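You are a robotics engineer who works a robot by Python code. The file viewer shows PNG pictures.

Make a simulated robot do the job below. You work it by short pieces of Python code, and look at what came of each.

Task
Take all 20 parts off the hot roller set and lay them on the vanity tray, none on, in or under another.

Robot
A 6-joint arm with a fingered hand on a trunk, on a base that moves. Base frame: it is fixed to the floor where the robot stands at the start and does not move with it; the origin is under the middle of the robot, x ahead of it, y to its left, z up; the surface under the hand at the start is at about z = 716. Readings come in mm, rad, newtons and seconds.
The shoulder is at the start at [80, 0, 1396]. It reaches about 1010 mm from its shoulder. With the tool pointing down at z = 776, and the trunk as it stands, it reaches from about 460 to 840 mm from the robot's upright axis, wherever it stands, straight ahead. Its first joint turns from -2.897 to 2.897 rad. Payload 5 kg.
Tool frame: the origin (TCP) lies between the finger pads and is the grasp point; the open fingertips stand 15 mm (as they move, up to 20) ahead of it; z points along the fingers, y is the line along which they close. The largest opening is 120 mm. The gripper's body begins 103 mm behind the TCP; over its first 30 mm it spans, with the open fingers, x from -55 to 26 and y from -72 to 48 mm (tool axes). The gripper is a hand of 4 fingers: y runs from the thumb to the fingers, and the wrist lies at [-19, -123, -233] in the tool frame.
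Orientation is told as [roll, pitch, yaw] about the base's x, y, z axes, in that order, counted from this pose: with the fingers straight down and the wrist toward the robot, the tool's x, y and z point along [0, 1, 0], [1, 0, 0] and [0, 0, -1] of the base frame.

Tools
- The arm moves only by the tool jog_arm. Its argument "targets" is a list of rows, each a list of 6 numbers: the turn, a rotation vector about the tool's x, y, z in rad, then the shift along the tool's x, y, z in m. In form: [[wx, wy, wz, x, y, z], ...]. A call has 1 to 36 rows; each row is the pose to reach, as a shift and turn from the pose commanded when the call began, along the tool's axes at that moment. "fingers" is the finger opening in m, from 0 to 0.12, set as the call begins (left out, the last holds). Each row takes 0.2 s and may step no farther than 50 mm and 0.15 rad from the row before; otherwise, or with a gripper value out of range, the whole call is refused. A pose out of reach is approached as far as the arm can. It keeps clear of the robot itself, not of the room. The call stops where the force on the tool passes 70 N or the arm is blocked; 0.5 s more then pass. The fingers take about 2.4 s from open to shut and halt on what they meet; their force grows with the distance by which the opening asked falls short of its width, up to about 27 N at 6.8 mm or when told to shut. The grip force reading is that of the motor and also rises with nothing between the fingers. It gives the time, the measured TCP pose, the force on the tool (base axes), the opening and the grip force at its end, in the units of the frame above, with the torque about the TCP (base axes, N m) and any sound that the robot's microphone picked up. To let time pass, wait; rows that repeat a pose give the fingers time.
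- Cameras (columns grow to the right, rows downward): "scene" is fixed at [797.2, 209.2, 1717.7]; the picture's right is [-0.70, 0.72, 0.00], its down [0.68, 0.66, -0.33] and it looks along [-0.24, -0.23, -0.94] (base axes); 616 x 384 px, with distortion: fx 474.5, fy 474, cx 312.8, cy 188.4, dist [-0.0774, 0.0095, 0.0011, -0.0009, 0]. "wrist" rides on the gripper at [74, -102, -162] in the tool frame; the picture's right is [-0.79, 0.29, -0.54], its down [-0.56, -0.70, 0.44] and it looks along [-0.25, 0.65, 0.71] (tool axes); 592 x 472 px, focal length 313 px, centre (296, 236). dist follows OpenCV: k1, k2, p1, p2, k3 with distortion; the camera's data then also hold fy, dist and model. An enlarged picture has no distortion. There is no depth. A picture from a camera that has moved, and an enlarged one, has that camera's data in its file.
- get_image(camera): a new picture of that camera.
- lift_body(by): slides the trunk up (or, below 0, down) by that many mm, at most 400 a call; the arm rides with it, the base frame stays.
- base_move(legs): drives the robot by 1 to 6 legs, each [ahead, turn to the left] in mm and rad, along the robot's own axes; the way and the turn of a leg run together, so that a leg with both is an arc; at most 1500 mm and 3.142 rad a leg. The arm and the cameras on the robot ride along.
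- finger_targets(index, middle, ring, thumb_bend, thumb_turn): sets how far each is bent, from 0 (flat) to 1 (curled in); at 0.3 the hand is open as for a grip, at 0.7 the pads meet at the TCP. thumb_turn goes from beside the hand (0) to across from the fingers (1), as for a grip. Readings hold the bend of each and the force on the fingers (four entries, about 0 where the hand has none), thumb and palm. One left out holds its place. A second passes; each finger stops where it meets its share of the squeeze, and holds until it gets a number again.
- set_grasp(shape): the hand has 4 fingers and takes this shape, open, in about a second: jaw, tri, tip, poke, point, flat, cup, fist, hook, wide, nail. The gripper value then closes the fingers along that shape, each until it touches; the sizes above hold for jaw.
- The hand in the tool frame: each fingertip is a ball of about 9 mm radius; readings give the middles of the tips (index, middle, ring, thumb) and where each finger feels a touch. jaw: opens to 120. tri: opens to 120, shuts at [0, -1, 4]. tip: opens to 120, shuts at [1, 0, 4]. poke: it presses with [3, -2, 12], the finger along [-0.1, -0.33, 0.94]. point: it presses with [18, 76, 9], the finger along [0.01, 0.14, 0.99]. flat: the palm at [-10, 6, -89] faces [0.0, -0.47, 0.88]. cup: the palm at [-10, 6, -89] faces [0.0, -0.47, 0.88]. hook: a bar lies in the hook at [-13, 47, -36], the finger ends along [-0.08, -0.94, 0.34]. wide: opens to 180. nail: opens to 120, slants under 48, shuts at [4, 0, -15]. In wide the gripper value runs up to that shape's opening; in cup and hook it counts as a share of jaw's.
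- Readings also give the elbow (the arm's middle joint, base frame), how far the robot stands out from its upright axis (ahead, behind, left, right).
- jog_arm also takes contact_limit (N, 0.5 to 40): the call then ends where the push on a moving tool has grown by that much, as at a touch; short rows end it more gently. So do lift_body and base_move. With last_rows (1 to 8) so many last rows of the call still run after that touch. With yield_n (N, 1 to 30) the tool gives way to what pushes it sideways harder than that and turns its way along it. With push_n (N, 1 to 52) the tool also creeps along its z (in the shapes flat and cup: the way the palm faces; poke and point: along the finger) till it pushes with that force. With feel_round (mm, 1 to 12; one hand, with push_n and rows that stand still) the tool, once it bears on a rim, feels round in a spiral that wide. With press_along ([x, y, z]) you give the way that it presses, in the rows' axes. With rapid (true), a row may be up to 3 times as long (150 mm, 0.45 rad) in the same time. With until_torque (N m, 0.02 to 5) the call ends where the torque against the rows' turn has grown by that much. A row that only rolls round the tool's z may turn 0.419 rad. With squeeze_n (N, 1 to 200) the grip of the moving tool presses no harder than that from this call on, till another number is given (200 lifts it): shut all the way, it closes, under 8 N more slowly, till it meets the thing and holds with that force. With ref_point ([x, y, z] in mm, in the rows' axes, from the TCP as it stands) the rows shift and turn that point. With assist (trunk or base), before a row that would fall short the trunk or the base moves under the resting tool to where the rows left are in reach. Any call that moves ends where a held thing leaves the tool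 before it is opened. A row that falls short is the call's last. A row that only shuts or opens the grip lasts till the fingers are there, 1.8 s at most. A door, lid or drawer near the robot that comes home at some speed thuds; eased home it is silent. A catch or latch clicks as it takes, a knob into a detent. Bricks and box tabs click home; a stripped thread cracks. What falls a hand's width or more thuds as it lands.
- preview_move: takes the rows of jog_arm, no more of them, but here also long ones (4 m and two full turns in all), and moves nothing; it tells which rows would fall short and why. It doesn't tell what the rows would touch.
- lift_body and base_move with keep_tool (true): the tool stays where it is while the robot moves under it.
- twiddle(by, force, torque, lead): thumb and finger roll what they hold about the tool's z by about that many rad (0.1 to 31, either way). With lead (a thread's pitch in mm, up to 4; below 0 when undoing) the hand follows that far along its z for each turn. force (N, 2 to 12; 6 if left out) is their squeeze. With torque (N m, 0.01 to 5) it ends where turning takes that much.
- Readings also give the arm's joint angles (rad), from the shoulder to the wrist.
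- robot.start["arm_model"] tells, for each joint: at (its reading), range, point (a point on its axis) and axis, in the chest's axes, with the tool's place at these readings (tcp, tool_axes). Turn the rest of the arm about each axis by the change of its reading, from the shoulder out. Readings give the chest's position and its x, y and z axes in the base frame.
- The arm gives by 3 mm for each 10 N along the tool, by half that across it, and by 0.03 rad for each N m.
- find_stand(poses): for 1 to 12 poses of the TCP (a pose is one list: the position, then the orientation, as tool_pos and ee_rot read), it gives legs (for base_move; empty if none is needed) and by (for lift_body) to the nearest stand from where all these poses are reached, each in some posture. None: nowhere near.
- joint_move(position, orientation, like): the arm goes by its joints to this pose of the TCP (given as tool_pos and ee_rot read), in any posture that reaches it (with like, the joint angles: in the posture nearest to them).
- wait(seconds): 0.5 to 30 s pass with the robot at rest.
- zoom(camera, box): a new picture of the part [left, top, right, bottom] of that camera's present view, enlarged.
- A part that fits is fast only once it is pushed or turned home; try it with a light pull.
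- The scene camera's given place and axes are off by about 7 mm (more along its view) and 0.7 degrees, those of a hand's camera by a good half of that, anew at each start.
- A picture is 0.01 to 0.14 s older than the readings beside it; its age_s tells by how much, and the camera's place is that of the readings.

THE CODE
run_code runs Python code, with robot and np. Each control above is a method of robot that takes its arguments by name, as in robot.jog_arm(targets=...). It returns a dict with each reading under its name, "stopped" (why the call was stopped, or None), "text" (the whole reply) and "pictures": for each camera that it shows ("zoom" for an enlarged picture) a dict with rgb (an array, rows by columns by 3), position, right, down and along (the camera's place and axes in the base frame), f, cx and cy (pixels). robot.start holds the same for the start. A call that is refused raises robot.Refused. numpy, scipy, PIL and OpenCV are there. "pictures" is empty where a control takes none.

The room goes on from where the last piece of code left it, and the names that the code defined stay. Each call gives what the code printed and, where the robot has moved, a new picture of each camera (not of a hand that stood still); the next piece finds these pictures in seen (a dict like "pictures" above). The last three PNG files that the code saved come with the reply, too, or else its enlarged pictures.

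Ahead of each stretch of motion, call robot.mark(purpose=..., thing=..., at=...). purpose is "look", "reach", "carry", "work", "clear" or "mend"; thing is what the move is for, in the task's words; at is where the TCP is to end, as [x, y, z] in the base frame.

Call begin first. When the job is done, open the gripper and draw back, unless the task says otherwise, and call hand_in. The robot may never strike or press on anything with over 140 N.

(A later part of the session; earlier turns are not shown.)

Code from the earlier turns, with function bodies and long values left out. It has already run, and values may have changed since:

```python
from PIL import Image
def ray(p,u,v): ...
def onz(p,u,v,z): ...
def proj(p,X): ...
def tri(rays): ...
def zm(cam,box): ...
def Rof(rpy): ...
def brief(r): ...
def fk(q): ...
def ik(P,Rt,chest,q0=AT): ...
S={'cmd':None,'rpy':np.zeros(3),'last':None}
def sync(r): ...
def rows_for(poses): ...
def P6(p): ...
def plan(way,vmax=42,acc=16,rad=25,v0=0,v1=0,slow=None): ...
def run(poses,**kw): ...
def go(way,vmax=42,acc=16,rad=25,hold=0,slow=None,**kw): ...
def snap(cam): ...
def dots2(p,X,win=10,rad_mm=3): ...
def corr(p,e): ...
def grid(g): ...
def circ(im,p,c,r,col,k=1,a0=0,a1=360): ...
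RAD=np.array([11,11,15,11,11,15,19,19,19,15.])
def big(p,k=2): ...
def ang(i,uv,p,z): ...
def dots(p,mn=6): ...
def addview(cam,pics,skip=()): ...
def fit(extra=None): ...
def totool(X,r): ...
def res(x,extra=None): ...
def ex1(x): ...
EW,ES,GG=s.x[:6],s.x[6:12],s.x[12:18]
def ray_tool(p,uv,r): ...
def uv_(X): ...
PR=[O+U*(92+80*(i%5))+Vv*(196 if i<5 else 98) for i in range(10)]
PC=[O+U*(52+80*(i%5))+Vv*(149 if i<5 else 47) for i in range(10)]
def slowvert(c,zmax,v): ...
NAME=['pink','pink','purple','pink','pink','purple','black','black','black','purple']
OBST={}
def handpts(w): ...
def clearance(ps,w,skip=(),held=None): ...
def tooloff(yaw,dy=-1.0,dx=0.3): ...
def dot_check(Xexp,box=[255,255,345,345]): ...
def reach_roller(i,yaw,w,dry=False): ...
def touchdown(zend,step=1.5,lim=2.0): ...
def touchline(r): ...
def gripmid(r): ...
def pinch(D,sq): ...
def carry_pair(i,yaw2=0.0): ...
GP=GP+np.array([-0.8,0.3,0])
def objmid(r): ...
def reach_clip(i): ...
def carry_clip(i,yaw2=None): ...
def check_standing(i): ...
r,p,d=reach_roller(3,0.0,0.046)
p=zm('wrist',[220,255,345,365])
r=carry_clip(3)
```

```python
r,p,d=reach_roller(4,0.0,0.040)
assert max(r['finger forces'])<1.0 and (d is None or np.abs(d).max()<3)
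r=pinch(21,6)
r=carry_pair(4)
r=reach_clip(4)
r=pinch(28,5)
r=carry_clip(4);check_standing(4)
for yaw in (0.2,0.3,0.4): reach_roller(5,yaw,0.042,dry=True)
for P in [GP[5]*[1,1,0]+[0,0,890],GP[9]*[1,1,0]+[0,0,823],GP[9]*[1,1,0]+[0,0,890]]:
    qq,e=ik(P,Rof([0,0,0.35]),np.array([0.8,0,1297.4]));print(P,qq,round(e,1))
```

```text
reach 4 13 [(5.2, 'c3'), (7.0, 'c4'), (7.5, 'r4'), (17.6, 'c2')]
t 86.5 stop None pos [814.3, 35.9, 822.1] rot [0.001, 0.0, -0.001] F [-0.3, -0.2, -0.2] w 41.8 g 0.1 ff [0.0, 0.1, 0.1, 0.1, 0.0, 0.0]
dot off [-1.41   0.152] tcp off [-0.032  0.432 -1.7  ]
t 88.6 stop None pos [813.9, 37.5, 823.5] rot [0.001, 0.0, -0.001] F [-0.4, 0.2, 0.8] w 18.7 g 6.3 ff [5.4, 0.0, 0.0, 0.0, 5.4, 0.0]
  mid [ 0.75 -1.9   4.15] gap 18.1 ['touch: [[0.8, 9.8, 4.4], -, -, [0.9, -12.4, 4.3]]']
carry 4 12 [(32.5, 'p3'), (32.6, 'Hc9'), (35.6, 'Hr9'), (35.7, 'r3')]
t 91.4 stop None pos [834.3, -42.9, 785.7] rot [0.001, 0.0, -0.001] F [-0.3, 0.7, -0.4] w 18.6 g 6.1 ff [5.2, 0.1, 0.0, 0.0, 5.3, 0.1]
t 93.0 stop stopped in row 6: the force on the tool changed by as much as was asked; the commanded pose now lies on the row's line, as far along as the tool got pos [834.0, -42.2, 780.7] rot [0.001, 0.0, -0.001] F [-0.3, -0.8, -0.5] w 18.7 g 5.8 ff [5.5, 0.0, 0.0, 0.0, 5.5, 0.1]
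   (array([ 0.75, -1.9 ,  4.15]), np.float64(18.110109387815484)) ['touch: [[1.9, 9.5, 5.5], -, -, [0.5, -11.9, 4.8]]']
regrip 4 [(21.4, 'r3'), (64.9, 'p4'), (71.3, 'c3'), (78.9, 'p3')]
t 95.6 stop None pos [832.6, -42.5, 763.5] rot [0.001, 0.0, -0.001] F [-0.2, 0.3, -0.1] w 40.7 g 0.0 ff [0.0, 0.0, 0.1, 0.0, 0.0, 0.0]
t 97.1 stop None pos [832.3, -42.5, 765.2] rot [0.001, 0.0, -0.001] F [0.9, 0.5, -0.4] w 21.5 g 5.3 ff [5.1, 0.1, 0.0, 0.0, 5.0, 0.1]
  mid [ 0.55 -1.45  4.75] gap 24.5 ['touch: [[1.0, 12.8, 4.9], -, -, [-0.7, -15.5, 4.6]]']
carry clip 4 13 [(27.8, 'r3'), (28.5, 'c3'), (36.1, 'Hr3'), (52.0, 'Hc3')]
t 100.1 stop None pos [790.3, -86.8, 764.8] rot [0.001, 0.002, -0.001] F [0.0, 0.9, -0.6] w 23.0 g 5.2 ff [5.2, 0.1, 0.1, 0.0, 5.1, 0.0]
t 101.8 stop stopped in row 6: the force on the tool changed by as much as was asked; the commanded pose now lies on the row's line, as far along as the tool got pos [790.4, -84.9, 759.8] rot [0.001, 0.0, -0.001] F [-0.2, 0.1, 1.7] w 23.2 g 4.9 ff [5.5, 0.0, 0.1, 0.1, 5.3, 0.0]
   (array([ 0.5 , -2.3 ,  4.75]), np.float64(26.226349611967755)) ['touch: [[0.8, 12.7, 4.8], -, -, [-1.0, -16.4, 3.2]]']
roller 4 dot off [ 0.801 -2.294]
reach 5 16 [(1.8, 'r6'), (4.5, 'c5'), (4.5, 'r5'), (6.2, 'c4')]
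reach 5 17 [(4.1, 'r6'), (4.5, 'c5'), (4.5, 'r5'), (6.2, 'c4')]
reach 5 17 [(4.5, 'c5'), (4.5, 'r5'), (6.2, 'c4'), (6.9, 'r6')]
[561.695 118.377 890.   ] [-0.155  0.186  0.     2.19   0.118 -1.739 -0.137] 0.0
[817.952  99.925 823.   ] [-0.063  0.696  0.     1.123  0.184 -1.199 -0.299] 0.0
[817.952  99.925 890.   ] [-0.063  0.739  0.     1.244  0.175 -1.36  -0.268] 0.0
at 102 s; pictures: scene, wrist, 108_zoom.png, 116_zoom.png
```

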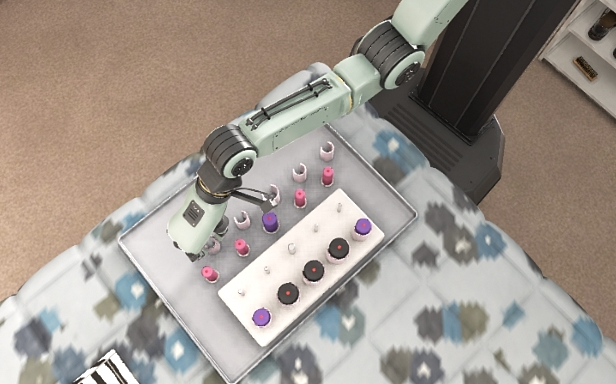

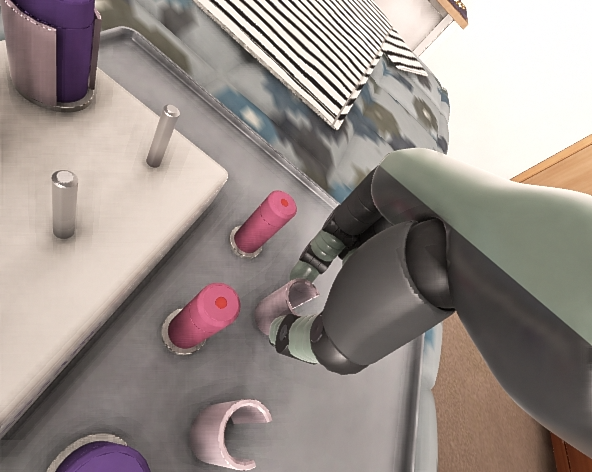

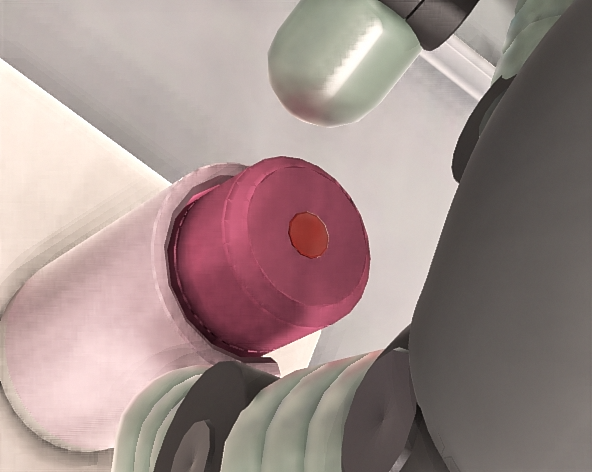

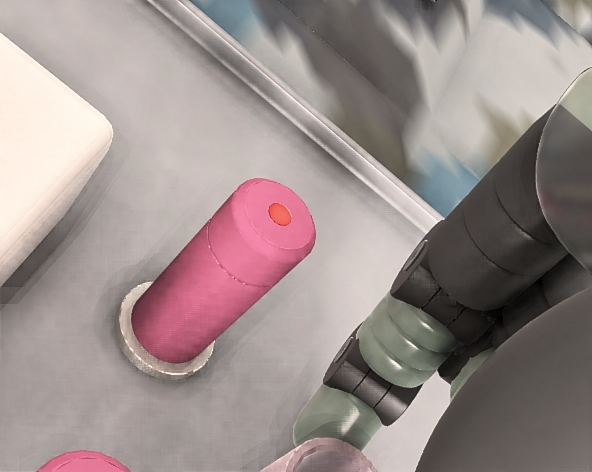

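```python
def reach_clip(i,yaw2=None):
    r=S['last'];c=S['cmd'].copy();yaw=S['rpy'][2];m=objmid(r);yaw2=yaw if yaw2 is None else yaw2
    T=c[:2]+tooloff(yaw,m[1],0.3+(m[0]-0.3)*0.7)-tooloff(yaw2,-0.8,0.3);w=2*RAD[i]+6+13
    z=c[2]-16.0
    ps=[np.r_[c,S['rpy']]]*2+plan([np.r_[T,z,yaw2]],vmax=10 if yaw2==yaw else 30,acc=5 if yaw2==yaw else 14)
    cl=clearance(ps,w,skip=('r%d'%i,'c%d'%i));print('regrip',i,len(ps),cl);assert cl[0][0]>1.0
    robot.mark(purpose='reach',thing='clip of the '+NAME[i]+' roller',at=[float(T[0]),float(T[1]),float(z)])
    r=run(ps,fingers=w/1000);brief(r);assert max(r['finger forces'])<1.0,'touch'
    return r
r,p,d=reach_roller(5,0.33,0.042)
Image.fromarray(big(p)).save('a.png')
assert max(r['finger forces'])<1.0 and (d is None or np.abs(d).max()<3)
r=pinch(28,6)
r=carry_pair(5,0.15)
p=zm('wrist',[220,255,345,365]);Image.fromarray(big(p)).save('b.png')
```

```text
reach 5 17 [(4.5, 'c5'), (4.5, 'r5'), (4.9, 'r6'), (6.2, 'c4')]
t 106.7 stop None pos [563.1, 118.7, 822.2] rot [0.001, -0.001, 0.327] F [1.0, 0.5, -0.1] w 40.8 g 0.1 ff [0.0, 0.0, 0.1, 0.0, 0.1, 0.0]
dot off [ 1.108 -0.908] tcp off [ 0.362  0.282 -1.6  ]
t 107.8 stop None pos [563.0, 118.7, 822.2] rot [0.001, -0.001, 0.325] F [-0.2, 0.0, 0.6] w 27.5 g 5.9 ff [4.3, 0.0, 0.1, 0.1, 4.6, 0.0]
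  mid [ 0.15 -2.75  3.85] gap 26.8 ['touch: [[-0.1, 13.7, 7.0], -, -, [-0.7, -16.9, 5.1]]']
carry 5 17 [(8.4, 'r6'), (12.6, 'c6'), (21.8, 'Hp0'), (23.2, 'Hc6')]
t 111.7 stop None pos [507.9, -116.9, 784.9] rot [0.003, 0.004, 0.148] F [0.4, 0.5, -0.4] w 20.3 g 5.8 ff [6.4, 0.0, 0.0, 0.0, 6.2, 0.1]
t 113.2 stop stopped in row 5: the force on the tool changed by as much as was asked; the commanded pose now lies on the row's line, as far along as the tool got pos [507.5, -119.0, 780.7] rot [0.003, 0.002, 0.148] F [0.0, -0.5, 1.0] w 20.4 g 6.3 ff [6.7, 0.0, 0.0, 0.0, 6.3, 0.0]
   (array([ 0.6 , -2.25,  5.2 ]), np.float64(25.2024304871844)) ['touch: [[-0.2, 15.0, 5.7], -, -, [-1.0, -15.1, 3.3]]']
at 113 s; pictures: scene, wrist, a.png, b.png
```

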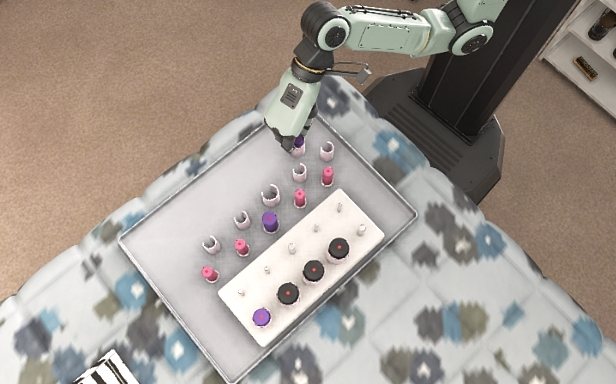

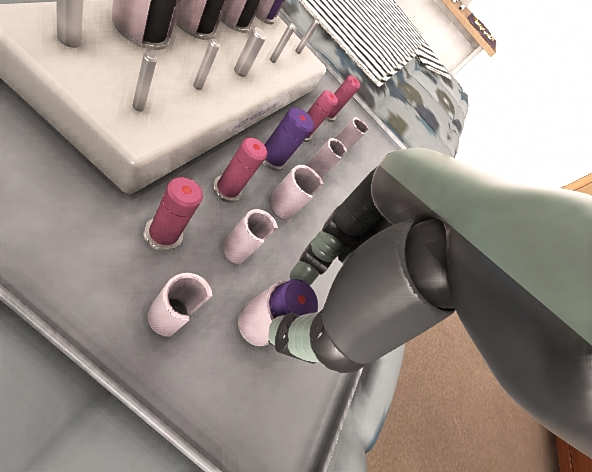

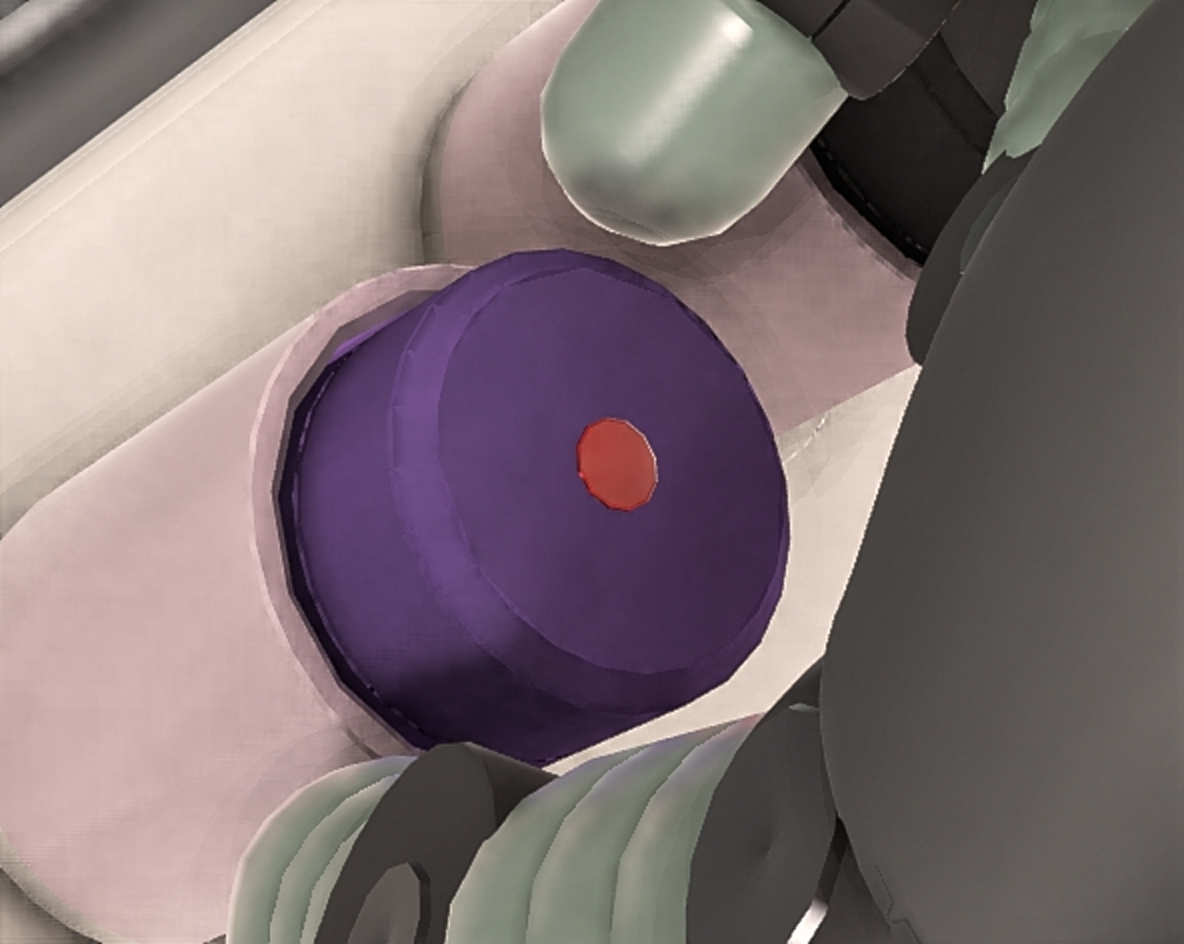

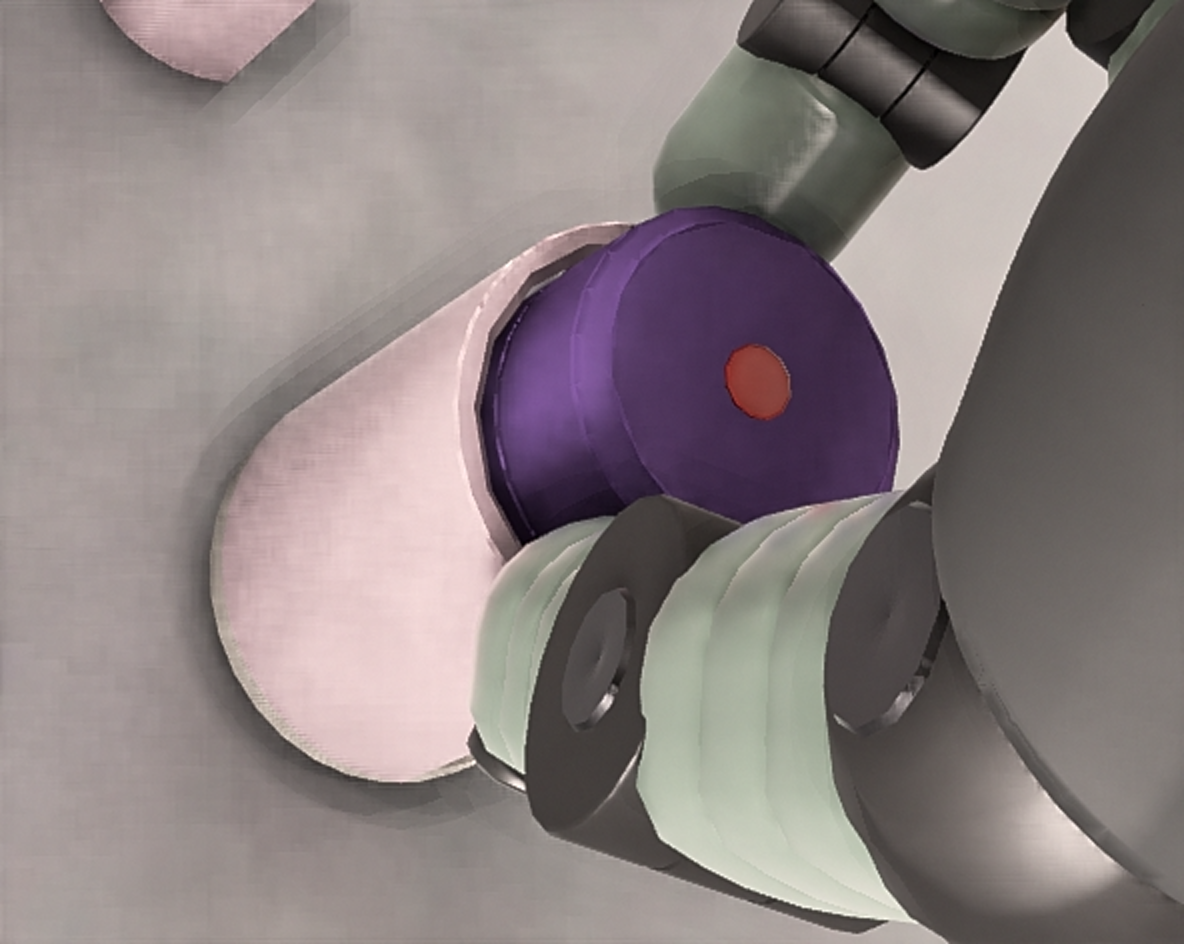

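```python
r=reach_clip(5,-0.07)
r=pinch(35,5)
p=zm('wrist',[220,255,345,365]);Image.fromarray(big(p)).save('b.png')
r=carry_clip(5);assert check_standing(5) is not None
p=snap('wrist');Image.fromarray(p['rgb']).save('c.png')
r,p,d=reach_roller(6,0.42,0.050)
Image.fromarray(big(p)).save('a.png')
```

```text
regrip 5 7 [(22.9, 'c1'), (27.9, 'c0'), (56.0, 'c2'), (69.5, 'r1')]
t 116.1 stop None pos [507.7, -117.5, 763.6] rot [0.005, 0.001, -0.073] F [-0.8, 0.1, 0.0] w 49.0 g 0.0 ff [0.1, 0.1, 0.0, 0.0, 0.0, 0.1]
t 117.6 stop None pos [507.6, -117.5, 763.8] rot [0.005, 0.001, -0.073] F [-0.5, 0.1, -0.7] w 30.1 g 5.0 ff [4.9, 0.0, 0.1, 0.1, 4.9, 0.0]
  mid [ 0.7  -1.9   4.45] gap 34.2 ['touch: [[-0.2, 17.0, 4.9], -, -, [-0.3, -20.1, 5.1]]']
carry clip 5 14 [(28.7, 'c0'), (28.8, 'c1'), (32.8, 'Hc1'), (33.7, 'Hc0')]
t 120.9 stop None pos [462.9, -164.0, 764.9] rot [0.005, 0.001, -0.073] F [1.0, 0.7, -0.4] w 30.3 g 5.2 ff [4.9, 0.0, 0.0, 0.0, 4.9, 0.0]
t 122.6 stop stopped in row 6: the force on the tool changed by as much as was asked; the commanded pose now lies on the row's line, as far along as the tool got pos [461.8, -165.4, 760.2] rot [0.005, 0.001, -0.073] F [-0.5, 0.2, 0.7] w 30.3 g 5.0 ff [5.1, 0.0, 0.0, 0.0, 4.9, 0.0]
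   (array([ 0.7 , -1.9 ,  4.45]), np.float64(34.21388704166738)) ['touch: [[0.0, 18.1, 4.6], -, -, [-0.6, -20.7, 4.0]]']
roller 5 dot off [ 0.3   -1.784]
reach 6 18 [(4.5, 'c6'), (4.5, 'r6'), (5.8, 'r7'), (6.2, 'c5')]
t 127.7 stop None pos [627.7, 115.5, 822.5] rot [-0.005, 0.0, 0.419] F [0.1, 0.1, 0.3] w 51.0 g 0.0 ff [0.1, 0.0, 0.0, 0.0, 0.0, 0.0]
dot off [0.643 0.275] tcp off [ 0.905  1.602 -1.3  ]
at 128 s; pictures: scene, wrist, b.png, c.png, a.png
```

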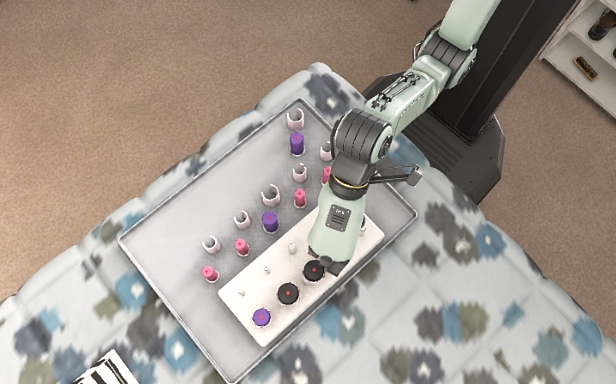

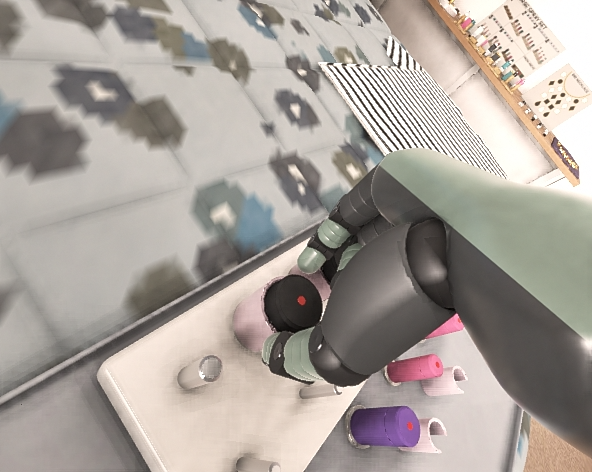

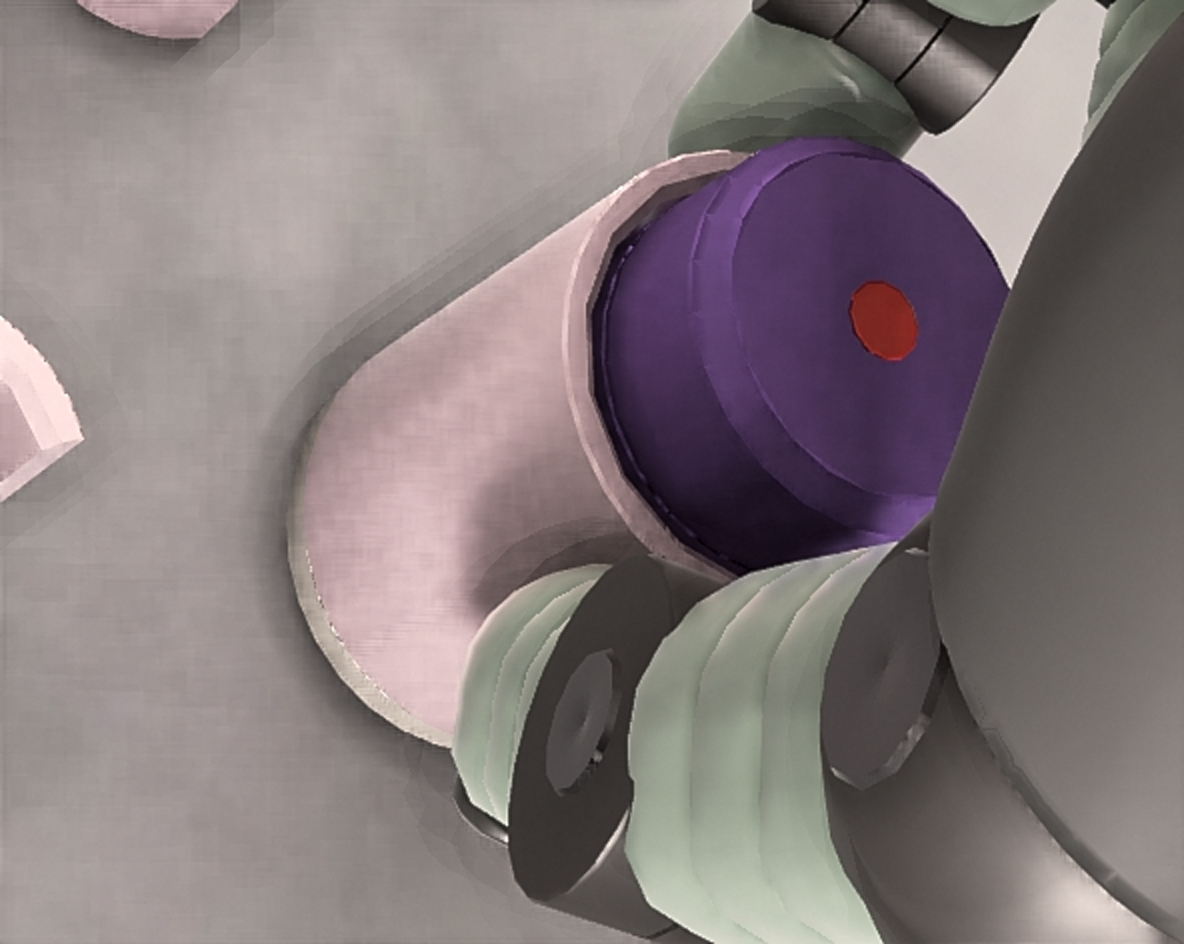

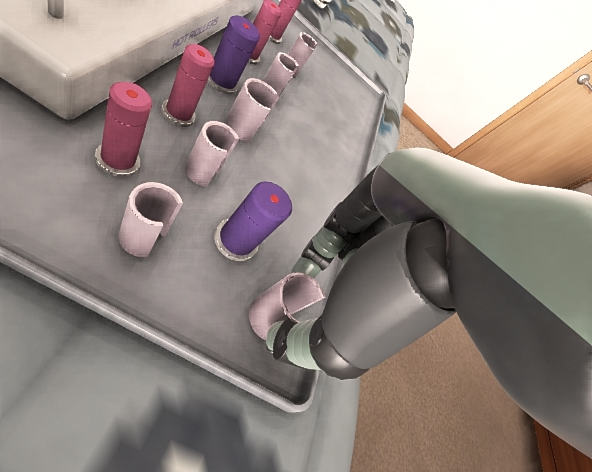

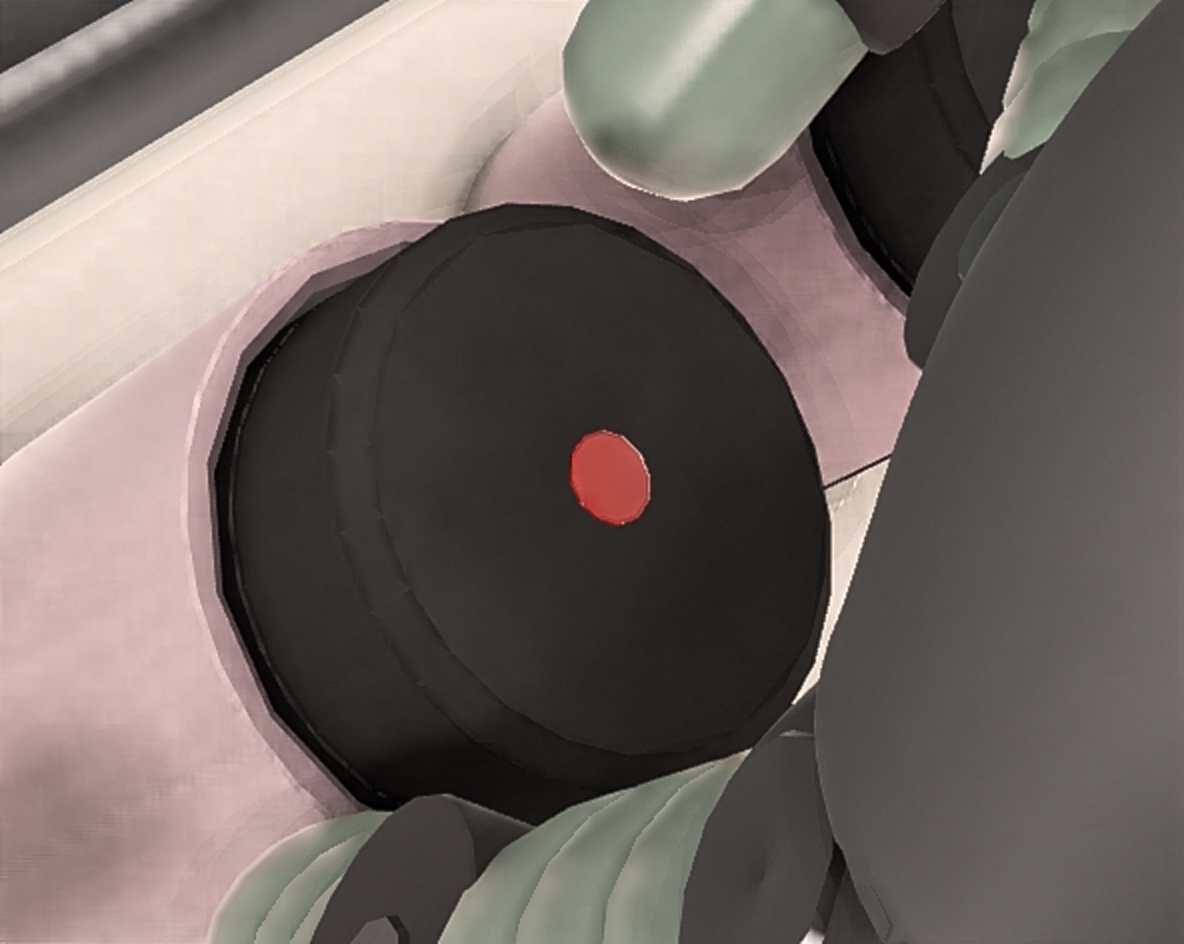

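```python
r=pinch(36,7)
r=carry_pair(6,0.22)
p=zm('wrist',[220,255,345,365]);Image.fromarray(big(p)).save('a.png')
r=reach_clip(6,-0.10)
r=pinch(43,5)
p=zm('wrist',[220,255,345,365]);Image.fromarray(big(p)).save('b.png')
```

```text
t 129.4 stop None pos [627.5, 115.3, 822.6] rot [-0.005, -0.002, 0.419] F [0.0, -0.6, -0.9] w 34.1 g 6.4 ff [6.4, 0.0, 0.0, 0.1, 6.6, 0.0]
  mid [ 0.6  -2.3   3.75] gap 34.2 ['touch: [[0.7, 17.7, 4.9], -, -, [0.5, -20.2, 4.1]]']
carry 6 17 [(8.5, 'r7'), (11.4, 'c7'), (19.2, 'Hc7'), (21.7, 'c2')]
t 133.2 stop None pos [587.3, -123.5, 784.9] rot [0.0, 0.005, 0.22] F [-0.5, 0.5, 0.2] w 33.9 g 6.8 ff [6.7, 0.0, 0.0, 0.0, 6.7, 0.0]
t 134.9 stop stopped in row 6: the force on the tool changed by as much as was asked; the commanded pose now lies on the row's line, as far along as the tool got pos [587.4, -123.2, 779.6] rot [-0.002, 0.003, 0.22] F [0.3, -0.2, 1.0] w 33.6 g 7.0 ff [6.8, 0.0, 0.0, 0.1, 6.7, 0.0]
   (array([ 0.85, -2.05,  3.8 ]), np.float64(33.72368896356871)) ['touch: [[0.5, 17.6, 5.6], -, -, [-0.4, -19.8, 3.1]]']
regrip 6 8 [(9.5, 'r5'), (15.2, 'c2'), (26.3, 'c1'), (56.0, 'c3')]
t 138.0 stop None pos [587.5, -123.1, 763.7] rot [0.004, -0.004, -0.095] F [-0.4, 0.5, 0.0] w 57.1 g 0.2 ff [0.1, 0.0, 0.0, 0.0, 0.0, 0.0]
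t 139.5 stop None pos [587.2, -123.1, 763.8] rot [0.004, -0.004, -0.093] F [-0.5, -0.2, -0.2] w 39.1 g 4.8 ff [4.8, 0.0, 0.0, 0.0, 4.7, 0.1]
  mid [ 0.15 -1.9   4.15] gap 41.8 ['touch: [[-0.7, 21.0, 5.0], -, -, [0.0, -24.5, 3.4]]']
at 140 s; pictures: scene, wrist, a.png, b.png
```

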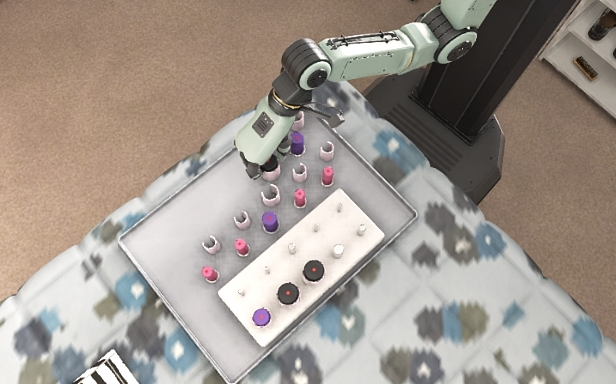

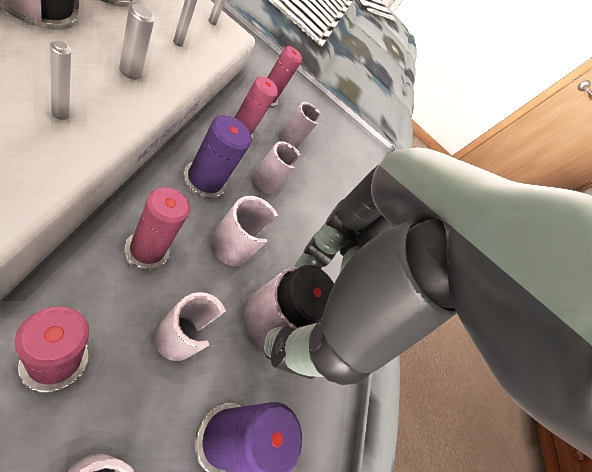

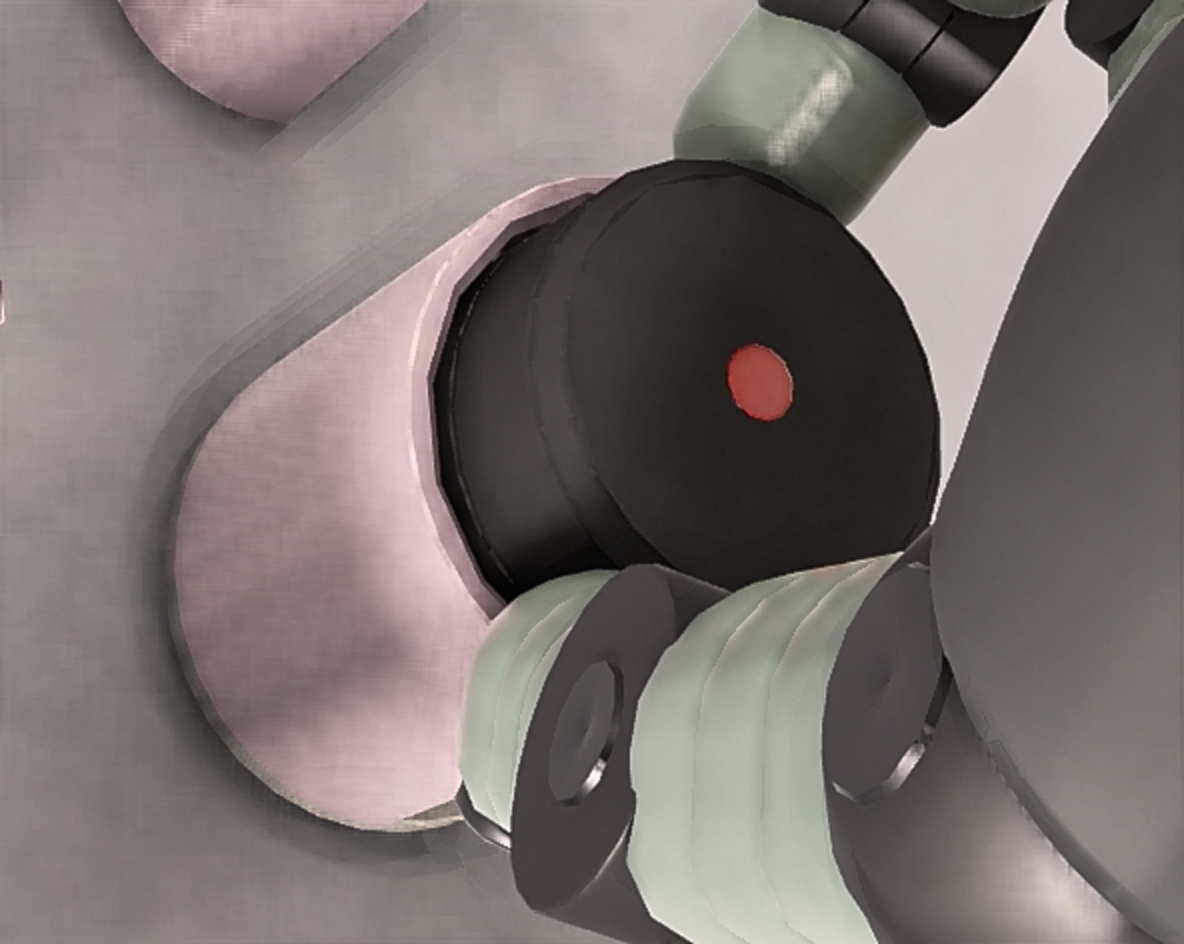

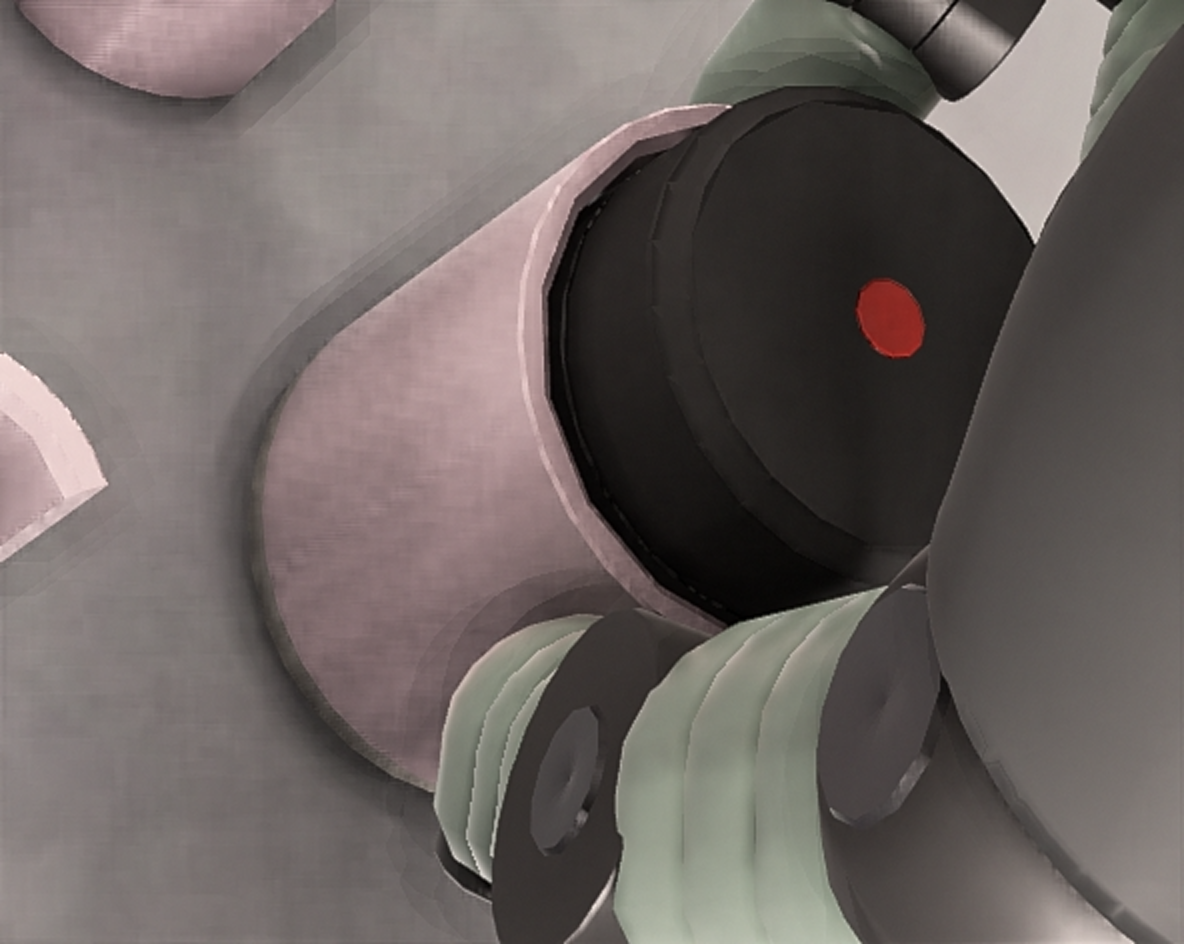

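```python
r=carry_clip(6,-0.07);assert check_standing(6) is not None
p=snap('wrist');Image.fromarray(p['rgb']).save('c.png')
r,p,d=reach_roller(7,0.44,0.053)
assert max(r['finger forces'])<1.0 and (d is None or np.abs(d).max()<3)
r=pinch(36,7)
r=carry_pair(7,0.22)
r=reach_clip(7,-0.10)
r=pinch(43,5)
p=zm('wrist',[220,255,345,365]);Image.fromarray(big(p)).save('b.png')
r=carry_clip(7,-0.07);check_standing(7)
```

```text
carry clip 6 14 [(16.0, 'r5'), (16.7, 'c5'), (25.0, 'Hc2'), (25.3, 'c2')]
t 142.8 stop None pos [543.8, -170.8, 764.2] rot [0.004, 0.001, -0.075] F [0.4, 0.6, -0.3] w 39.2 g 5.3 ff [4.7, 0.0, 0.1, 0.0, 4.7, 0.0]
t 144.4 stop stopped in row 5: the force on the tool changed by as much as was asked; the commanded pose now lies on the row's line, as far along as the tool got pos [543.3, -171.5, 761.1] rot [0.004, 0.0, -0.075] F [0.8, 0.7, 0.9] w 39.2 g 5.4 ff [4.9, 0.2, 0.1, 0.0, 5.2, 0.1]
   (array([-0.1 , -2.3 ,  4.15]), np.float64(41.01906471641176)) ['touch: [[0.1, 20.9, 5.7], -, -, [-0.8, -24.8, 3.2]]']
roller 6 dot off [-0.357 -1.876]
reach 7 17 [(3.7, 'c6'), (5.7, 'c7'), (5.9, 'r8'), (6.0, 'r7')]
t 149.0 stop None pos [690.0, 110.3, 823.4] rot [0.003, -0.002, 0.437] F [1.0, 0.2, 0.4] w 52.0 g 0.0 ff [0.0, 0.1, 0.0, 0.0, 0.1, 0.0]
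dot off [-1.381  1.164] tcp off [-0.856  0.994 -0.4  ]
t 150.5 stop None pos [690.9, 109.3, 821.9] rot [0.003, -0.002, 0.437] F [0.5, -0.1, 1.4] w 34.3 g 5.2 ff [4.0, 0.0, 0.0, 0.0, 4.2, 0.0]
  mid [ 0.45 -2.4   4.6 ] gap 35.3 ['touch: [[1.4, 18.0, 6.5], -, -, [0.7, -23.1, 6.3]]']
carry 7 17 [(9.1, 'r8'), (11.8, 'c8'), (19.2, 'Hc8'), (21.8, 'Hp2')]
t 154.4 stop None pos [668.3, -128.3, 785.1] rot [-0.001, 0.005, 0.224] F [0.3, 0.6, 0.2] w 31.1 g 7.3 ff [6.7, 0.0, 0.0, 0.0, 6.9, 0.0]
t 155.8 stop stopped in row 4: the force on the tool changed by as much as was asked; the commanded pose now lies on the row's line, as far along as the tool got pos [667.4, -128.4, 780.9] rot [-0.001, 0.003, 0.224] F [-0.1, 0.9, 0.5] w 30.9 g 6.7 ff [7.2, 0.0, 0.0, 0.0, 7.0, 0.0]
   (array([ 0.5, -2.4,  3.9]), np.float64(33.66546235155551)) ['touch: [[0.8, 16.9, 5.6], -, -, [-0.8, -21.0, 3.7]]']
regrip 7 8 [(5.2, 'r6'), (19.4, 'c3'), (22.6, 'c2'), (57.0, 'c4')]
t 158.7 stop None pos [667.2, -129.4, 763.8] rot [0.0, 0.002, -0.099] F [-0.1, -0.5, 0.3] w 57.0 g 0.0 ff [0.0, 0.0, 0.0, 0.0, 0.0, 0.0]
t 160.2 stop None pos [667.1, -129.3, 763.8] rot [-0.001, 0.005, -0.098] F [1.1, 0.0, -0.4] w 39.4 g 5.5 ff [4.8, 0.1, 0.0, 0.0, 4.8, 0.1]
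  mid [ 0.15 -2.5   4.3 ] gap 41.2 ['touch: [[0.3, 19.6, 4.5], -, -, [-0.4, -23.6, 3.3]]']
carry clip 7 14 [(11.6, 'r6'), (13.5, 'c6'), (22.2, 'Hr6'), (23.2, 'c2')]
t 163.3 stop None pos [623.0, -175.8, 765.1] rot [-0.001, 0.001, -0.07] F [-0.4, -0.6, 0.5] w 39.3 g 5.2 ff [4.9, 0.0, 0.0, 0.0, 4.8, 0.1]
t 165.0 stop stopped in row 6: the force on the tool changed by as much as was asked; the commanded pose now lies on the row's line, as far along as the tool got pos [622.3, -177.8, 759.7] rot [-0.001, 0.001, -0.07] F [-0.3, 0.5, 1.3] w 39.5 g 5.1 ff [5.0, 0.1, 0.1, 0.0, 5.0, 0.0]
   (array([ 0.  , -2.15,  3.95]), np.float64(40.54656266596699)) ['touch: [[-0.4, 21.1, 5.1], -, -, [0.0, -23.5, 3.2]]']
roller 7 dot off [-0.797 -2.497]
at 165 s; pictures: scene, wrist, c.png, b.png
```

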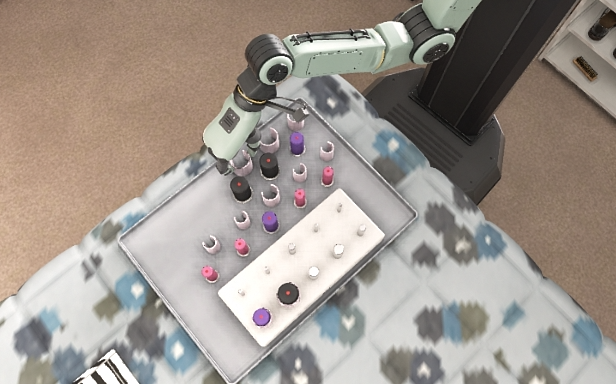

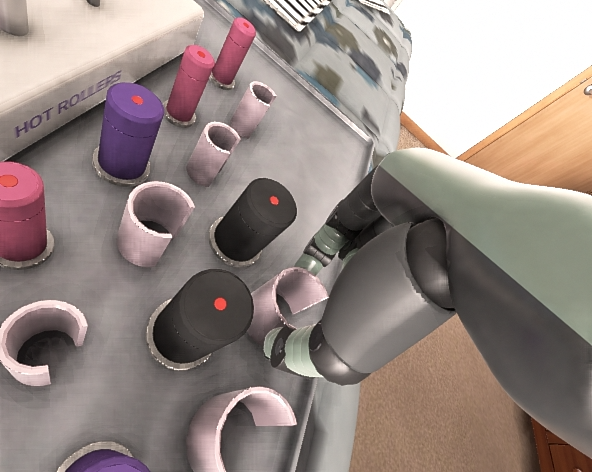

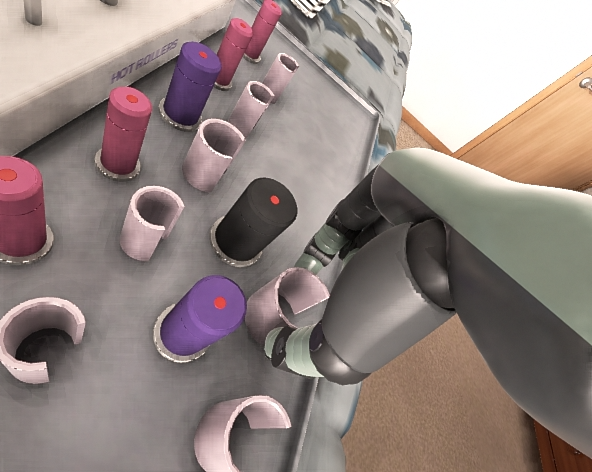

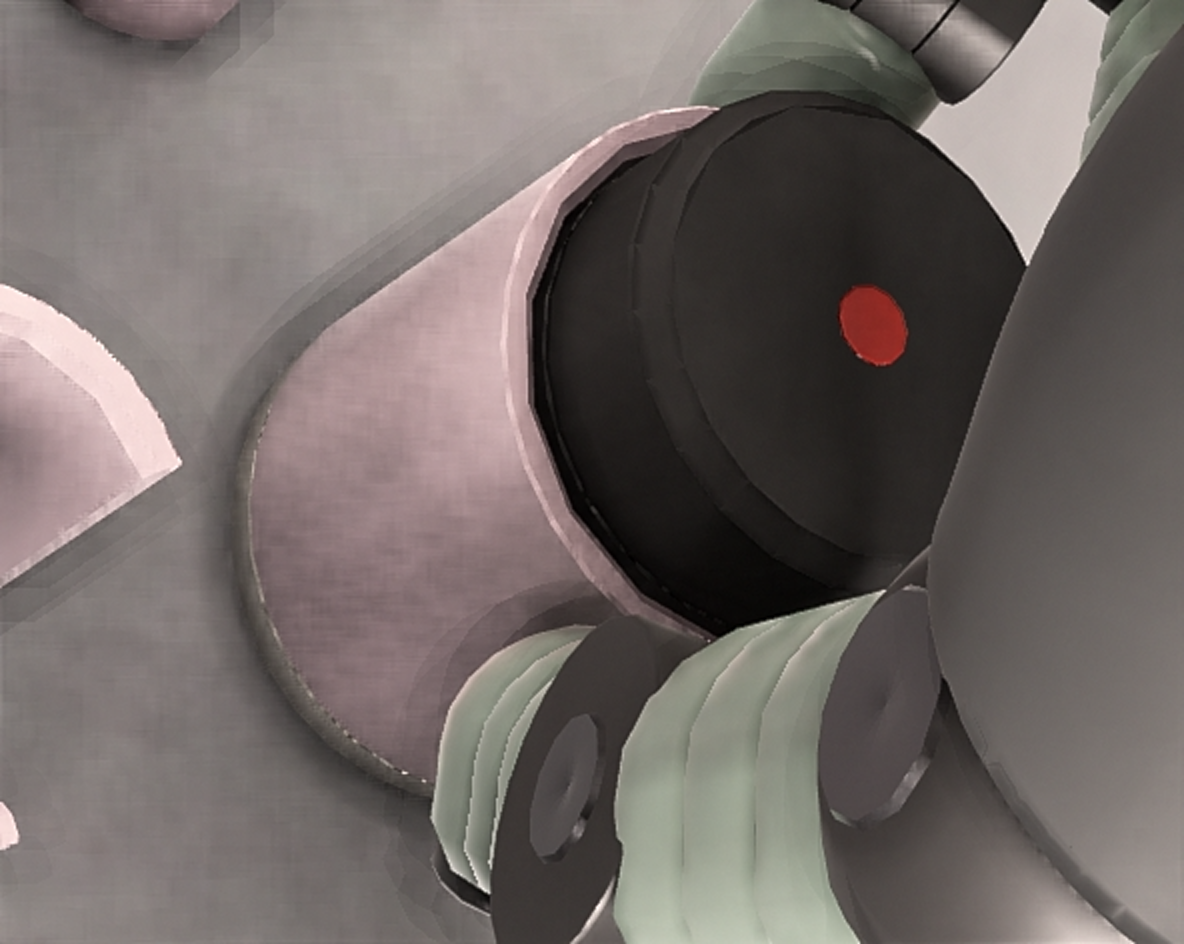

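```python
r,p,d=reach_roller(8,0.36,0.053)
assert max(r['finger forces'])<1.0 and (d is None or np.abs(d).max()<3)
r=pinch(36,7)
r=carry_pair(8,0.18)
r=reach_clip(8,-0.10)
r=pinch(43,5)
r=carry_clip(8,-0.07);check_standing(8)
```

```text
reach 8 17 [(3.7, 'c7'), (5.7, 'c8'), (6.0, 'r8'), (6.8, 'r9')]
t 169.6 stop None pos [756.3, 104.8, 823.8] rot [-0.004, 0.001, 0.358] F [0.5, -0.5, 0.1] w 52.6 g 0.1 ff [0.0, 0.1, 0.1, 0.0, 0.0, 0.0]
dot off [-1.207 -0.261] tcp off [1.371 0.19  0.   ]
t 171.1 stop None pos [756.3, 104.6, 824.0] rot [-0.004, 0.001, 0.358] F [0.5, 0.3, 0.1] w 33.3 g 7.5 ff [6.1, 0.0, 0.1, 0.0, 6.2, 0.0]
  mid [ 0.6 -2.4  3.7] gap 35.0 ['touch: [[0.0, 17.2, 5.0], -, -, [-0.9, -20.5, 3.8]]']
carry 8 17 [(10.5, 'r9'), (13.9, 'c9'), (21.8, 'Hp3'), (22.4, 'r7')]
t 174.9 stop None pos [746.9, -134.1, 784.7] rot [-0.001, 0.0, 0.178] F [0.4, 0.2, -0.3] w 31.7 g 7.7 ff [6.1, 0.0, 0.0, 0.0, 6.2, 0.1]
t 176.6 stop stopped in row 6: the force on the tool changed by as much as was asked; the commanded pose now lies on the row's line, as far along as the tool got pos [748.1, -133.9, 780.9] rot [-0.003, 0.0, 0.178] F [-0.1, -0.7, 1.0] w 31.7 g 6.4 ff [6.4, 0.0, 0.0, 0.0, 6.6, 0.0]
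   (array([ 0.65, -3.15,  4.65]), np.float64(33.305652710008474)) ['touch: [[-0.4, 16.8, 5.6], -, -, [0.8, -20.3, 3.8]]']
regrip 8 8 [(4.9, 'r7'), (20.7, 'c4'), (26.5, 'c3'), (59.6, 'c7')]
t 179.6 stop None pos [745.5, -135.4, 765.0] rot [0.001, -0.005, -0.101] F [0.6, -0.8, -0.4] w 56.5 g 0.1 ff [0.0, 0.1, 0.0, 0.1, 0.1, 0.1]
t 181.1 stop None pos [745.4, -135.2, 764.9] rot [0.001, -0.003, -0.099] F [0.0, 0.4, 0.1] w 38.8 g 4.9 ff [4.8, 0.1, 0.0, 0.1, 4.7, 0.0]
  mid [ 0.   -1.3   4.65] gap 40.8 ['touch: [[-0.1, 22.1, 5.1], -, -, [0.4, -23.1, 3.4]]']
carry clip 8 14 [(11.3, 'r7'), (13.5, 'c7'), (22.1, 'Hr7'), (27.0, 'c3')]
t 184.4 stop None pos [701.8, -182.6, 765.3] rot [0.0, 0.003, -0.072] F [0.5, 0.8, -0.1] w 38.8 g 5.1 ff [4.6, 0.0, 0.0, 0.0, 4.8, 0.0]
t 186.1 stop stopped in row 6: the force on the tool changed by as much as was asked; the commanded pose now lies on the row's line, as far along as the tool got pos [702.1, -182.5, 761.3] rot [0.0, 0.003, -0.072] F [0.2, -0.2, 1.0] w 39.4 g 5.5 ff [5.0, 0.0, 0.0, 0.1, 5.2, 0.1]
   (array([ 0.  , -1.3 ,  4.65]), np.float64(40.82456969668371)) ['touch: [[0.3, 21.1, 4.9], -, -, [0.1, -22.2, 4.8]]']
roller 8 dot off [-0.555 -1.111]
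at 186 s; pictures: scene, wrist, 160_zoom.png, 168_zoom.png
```

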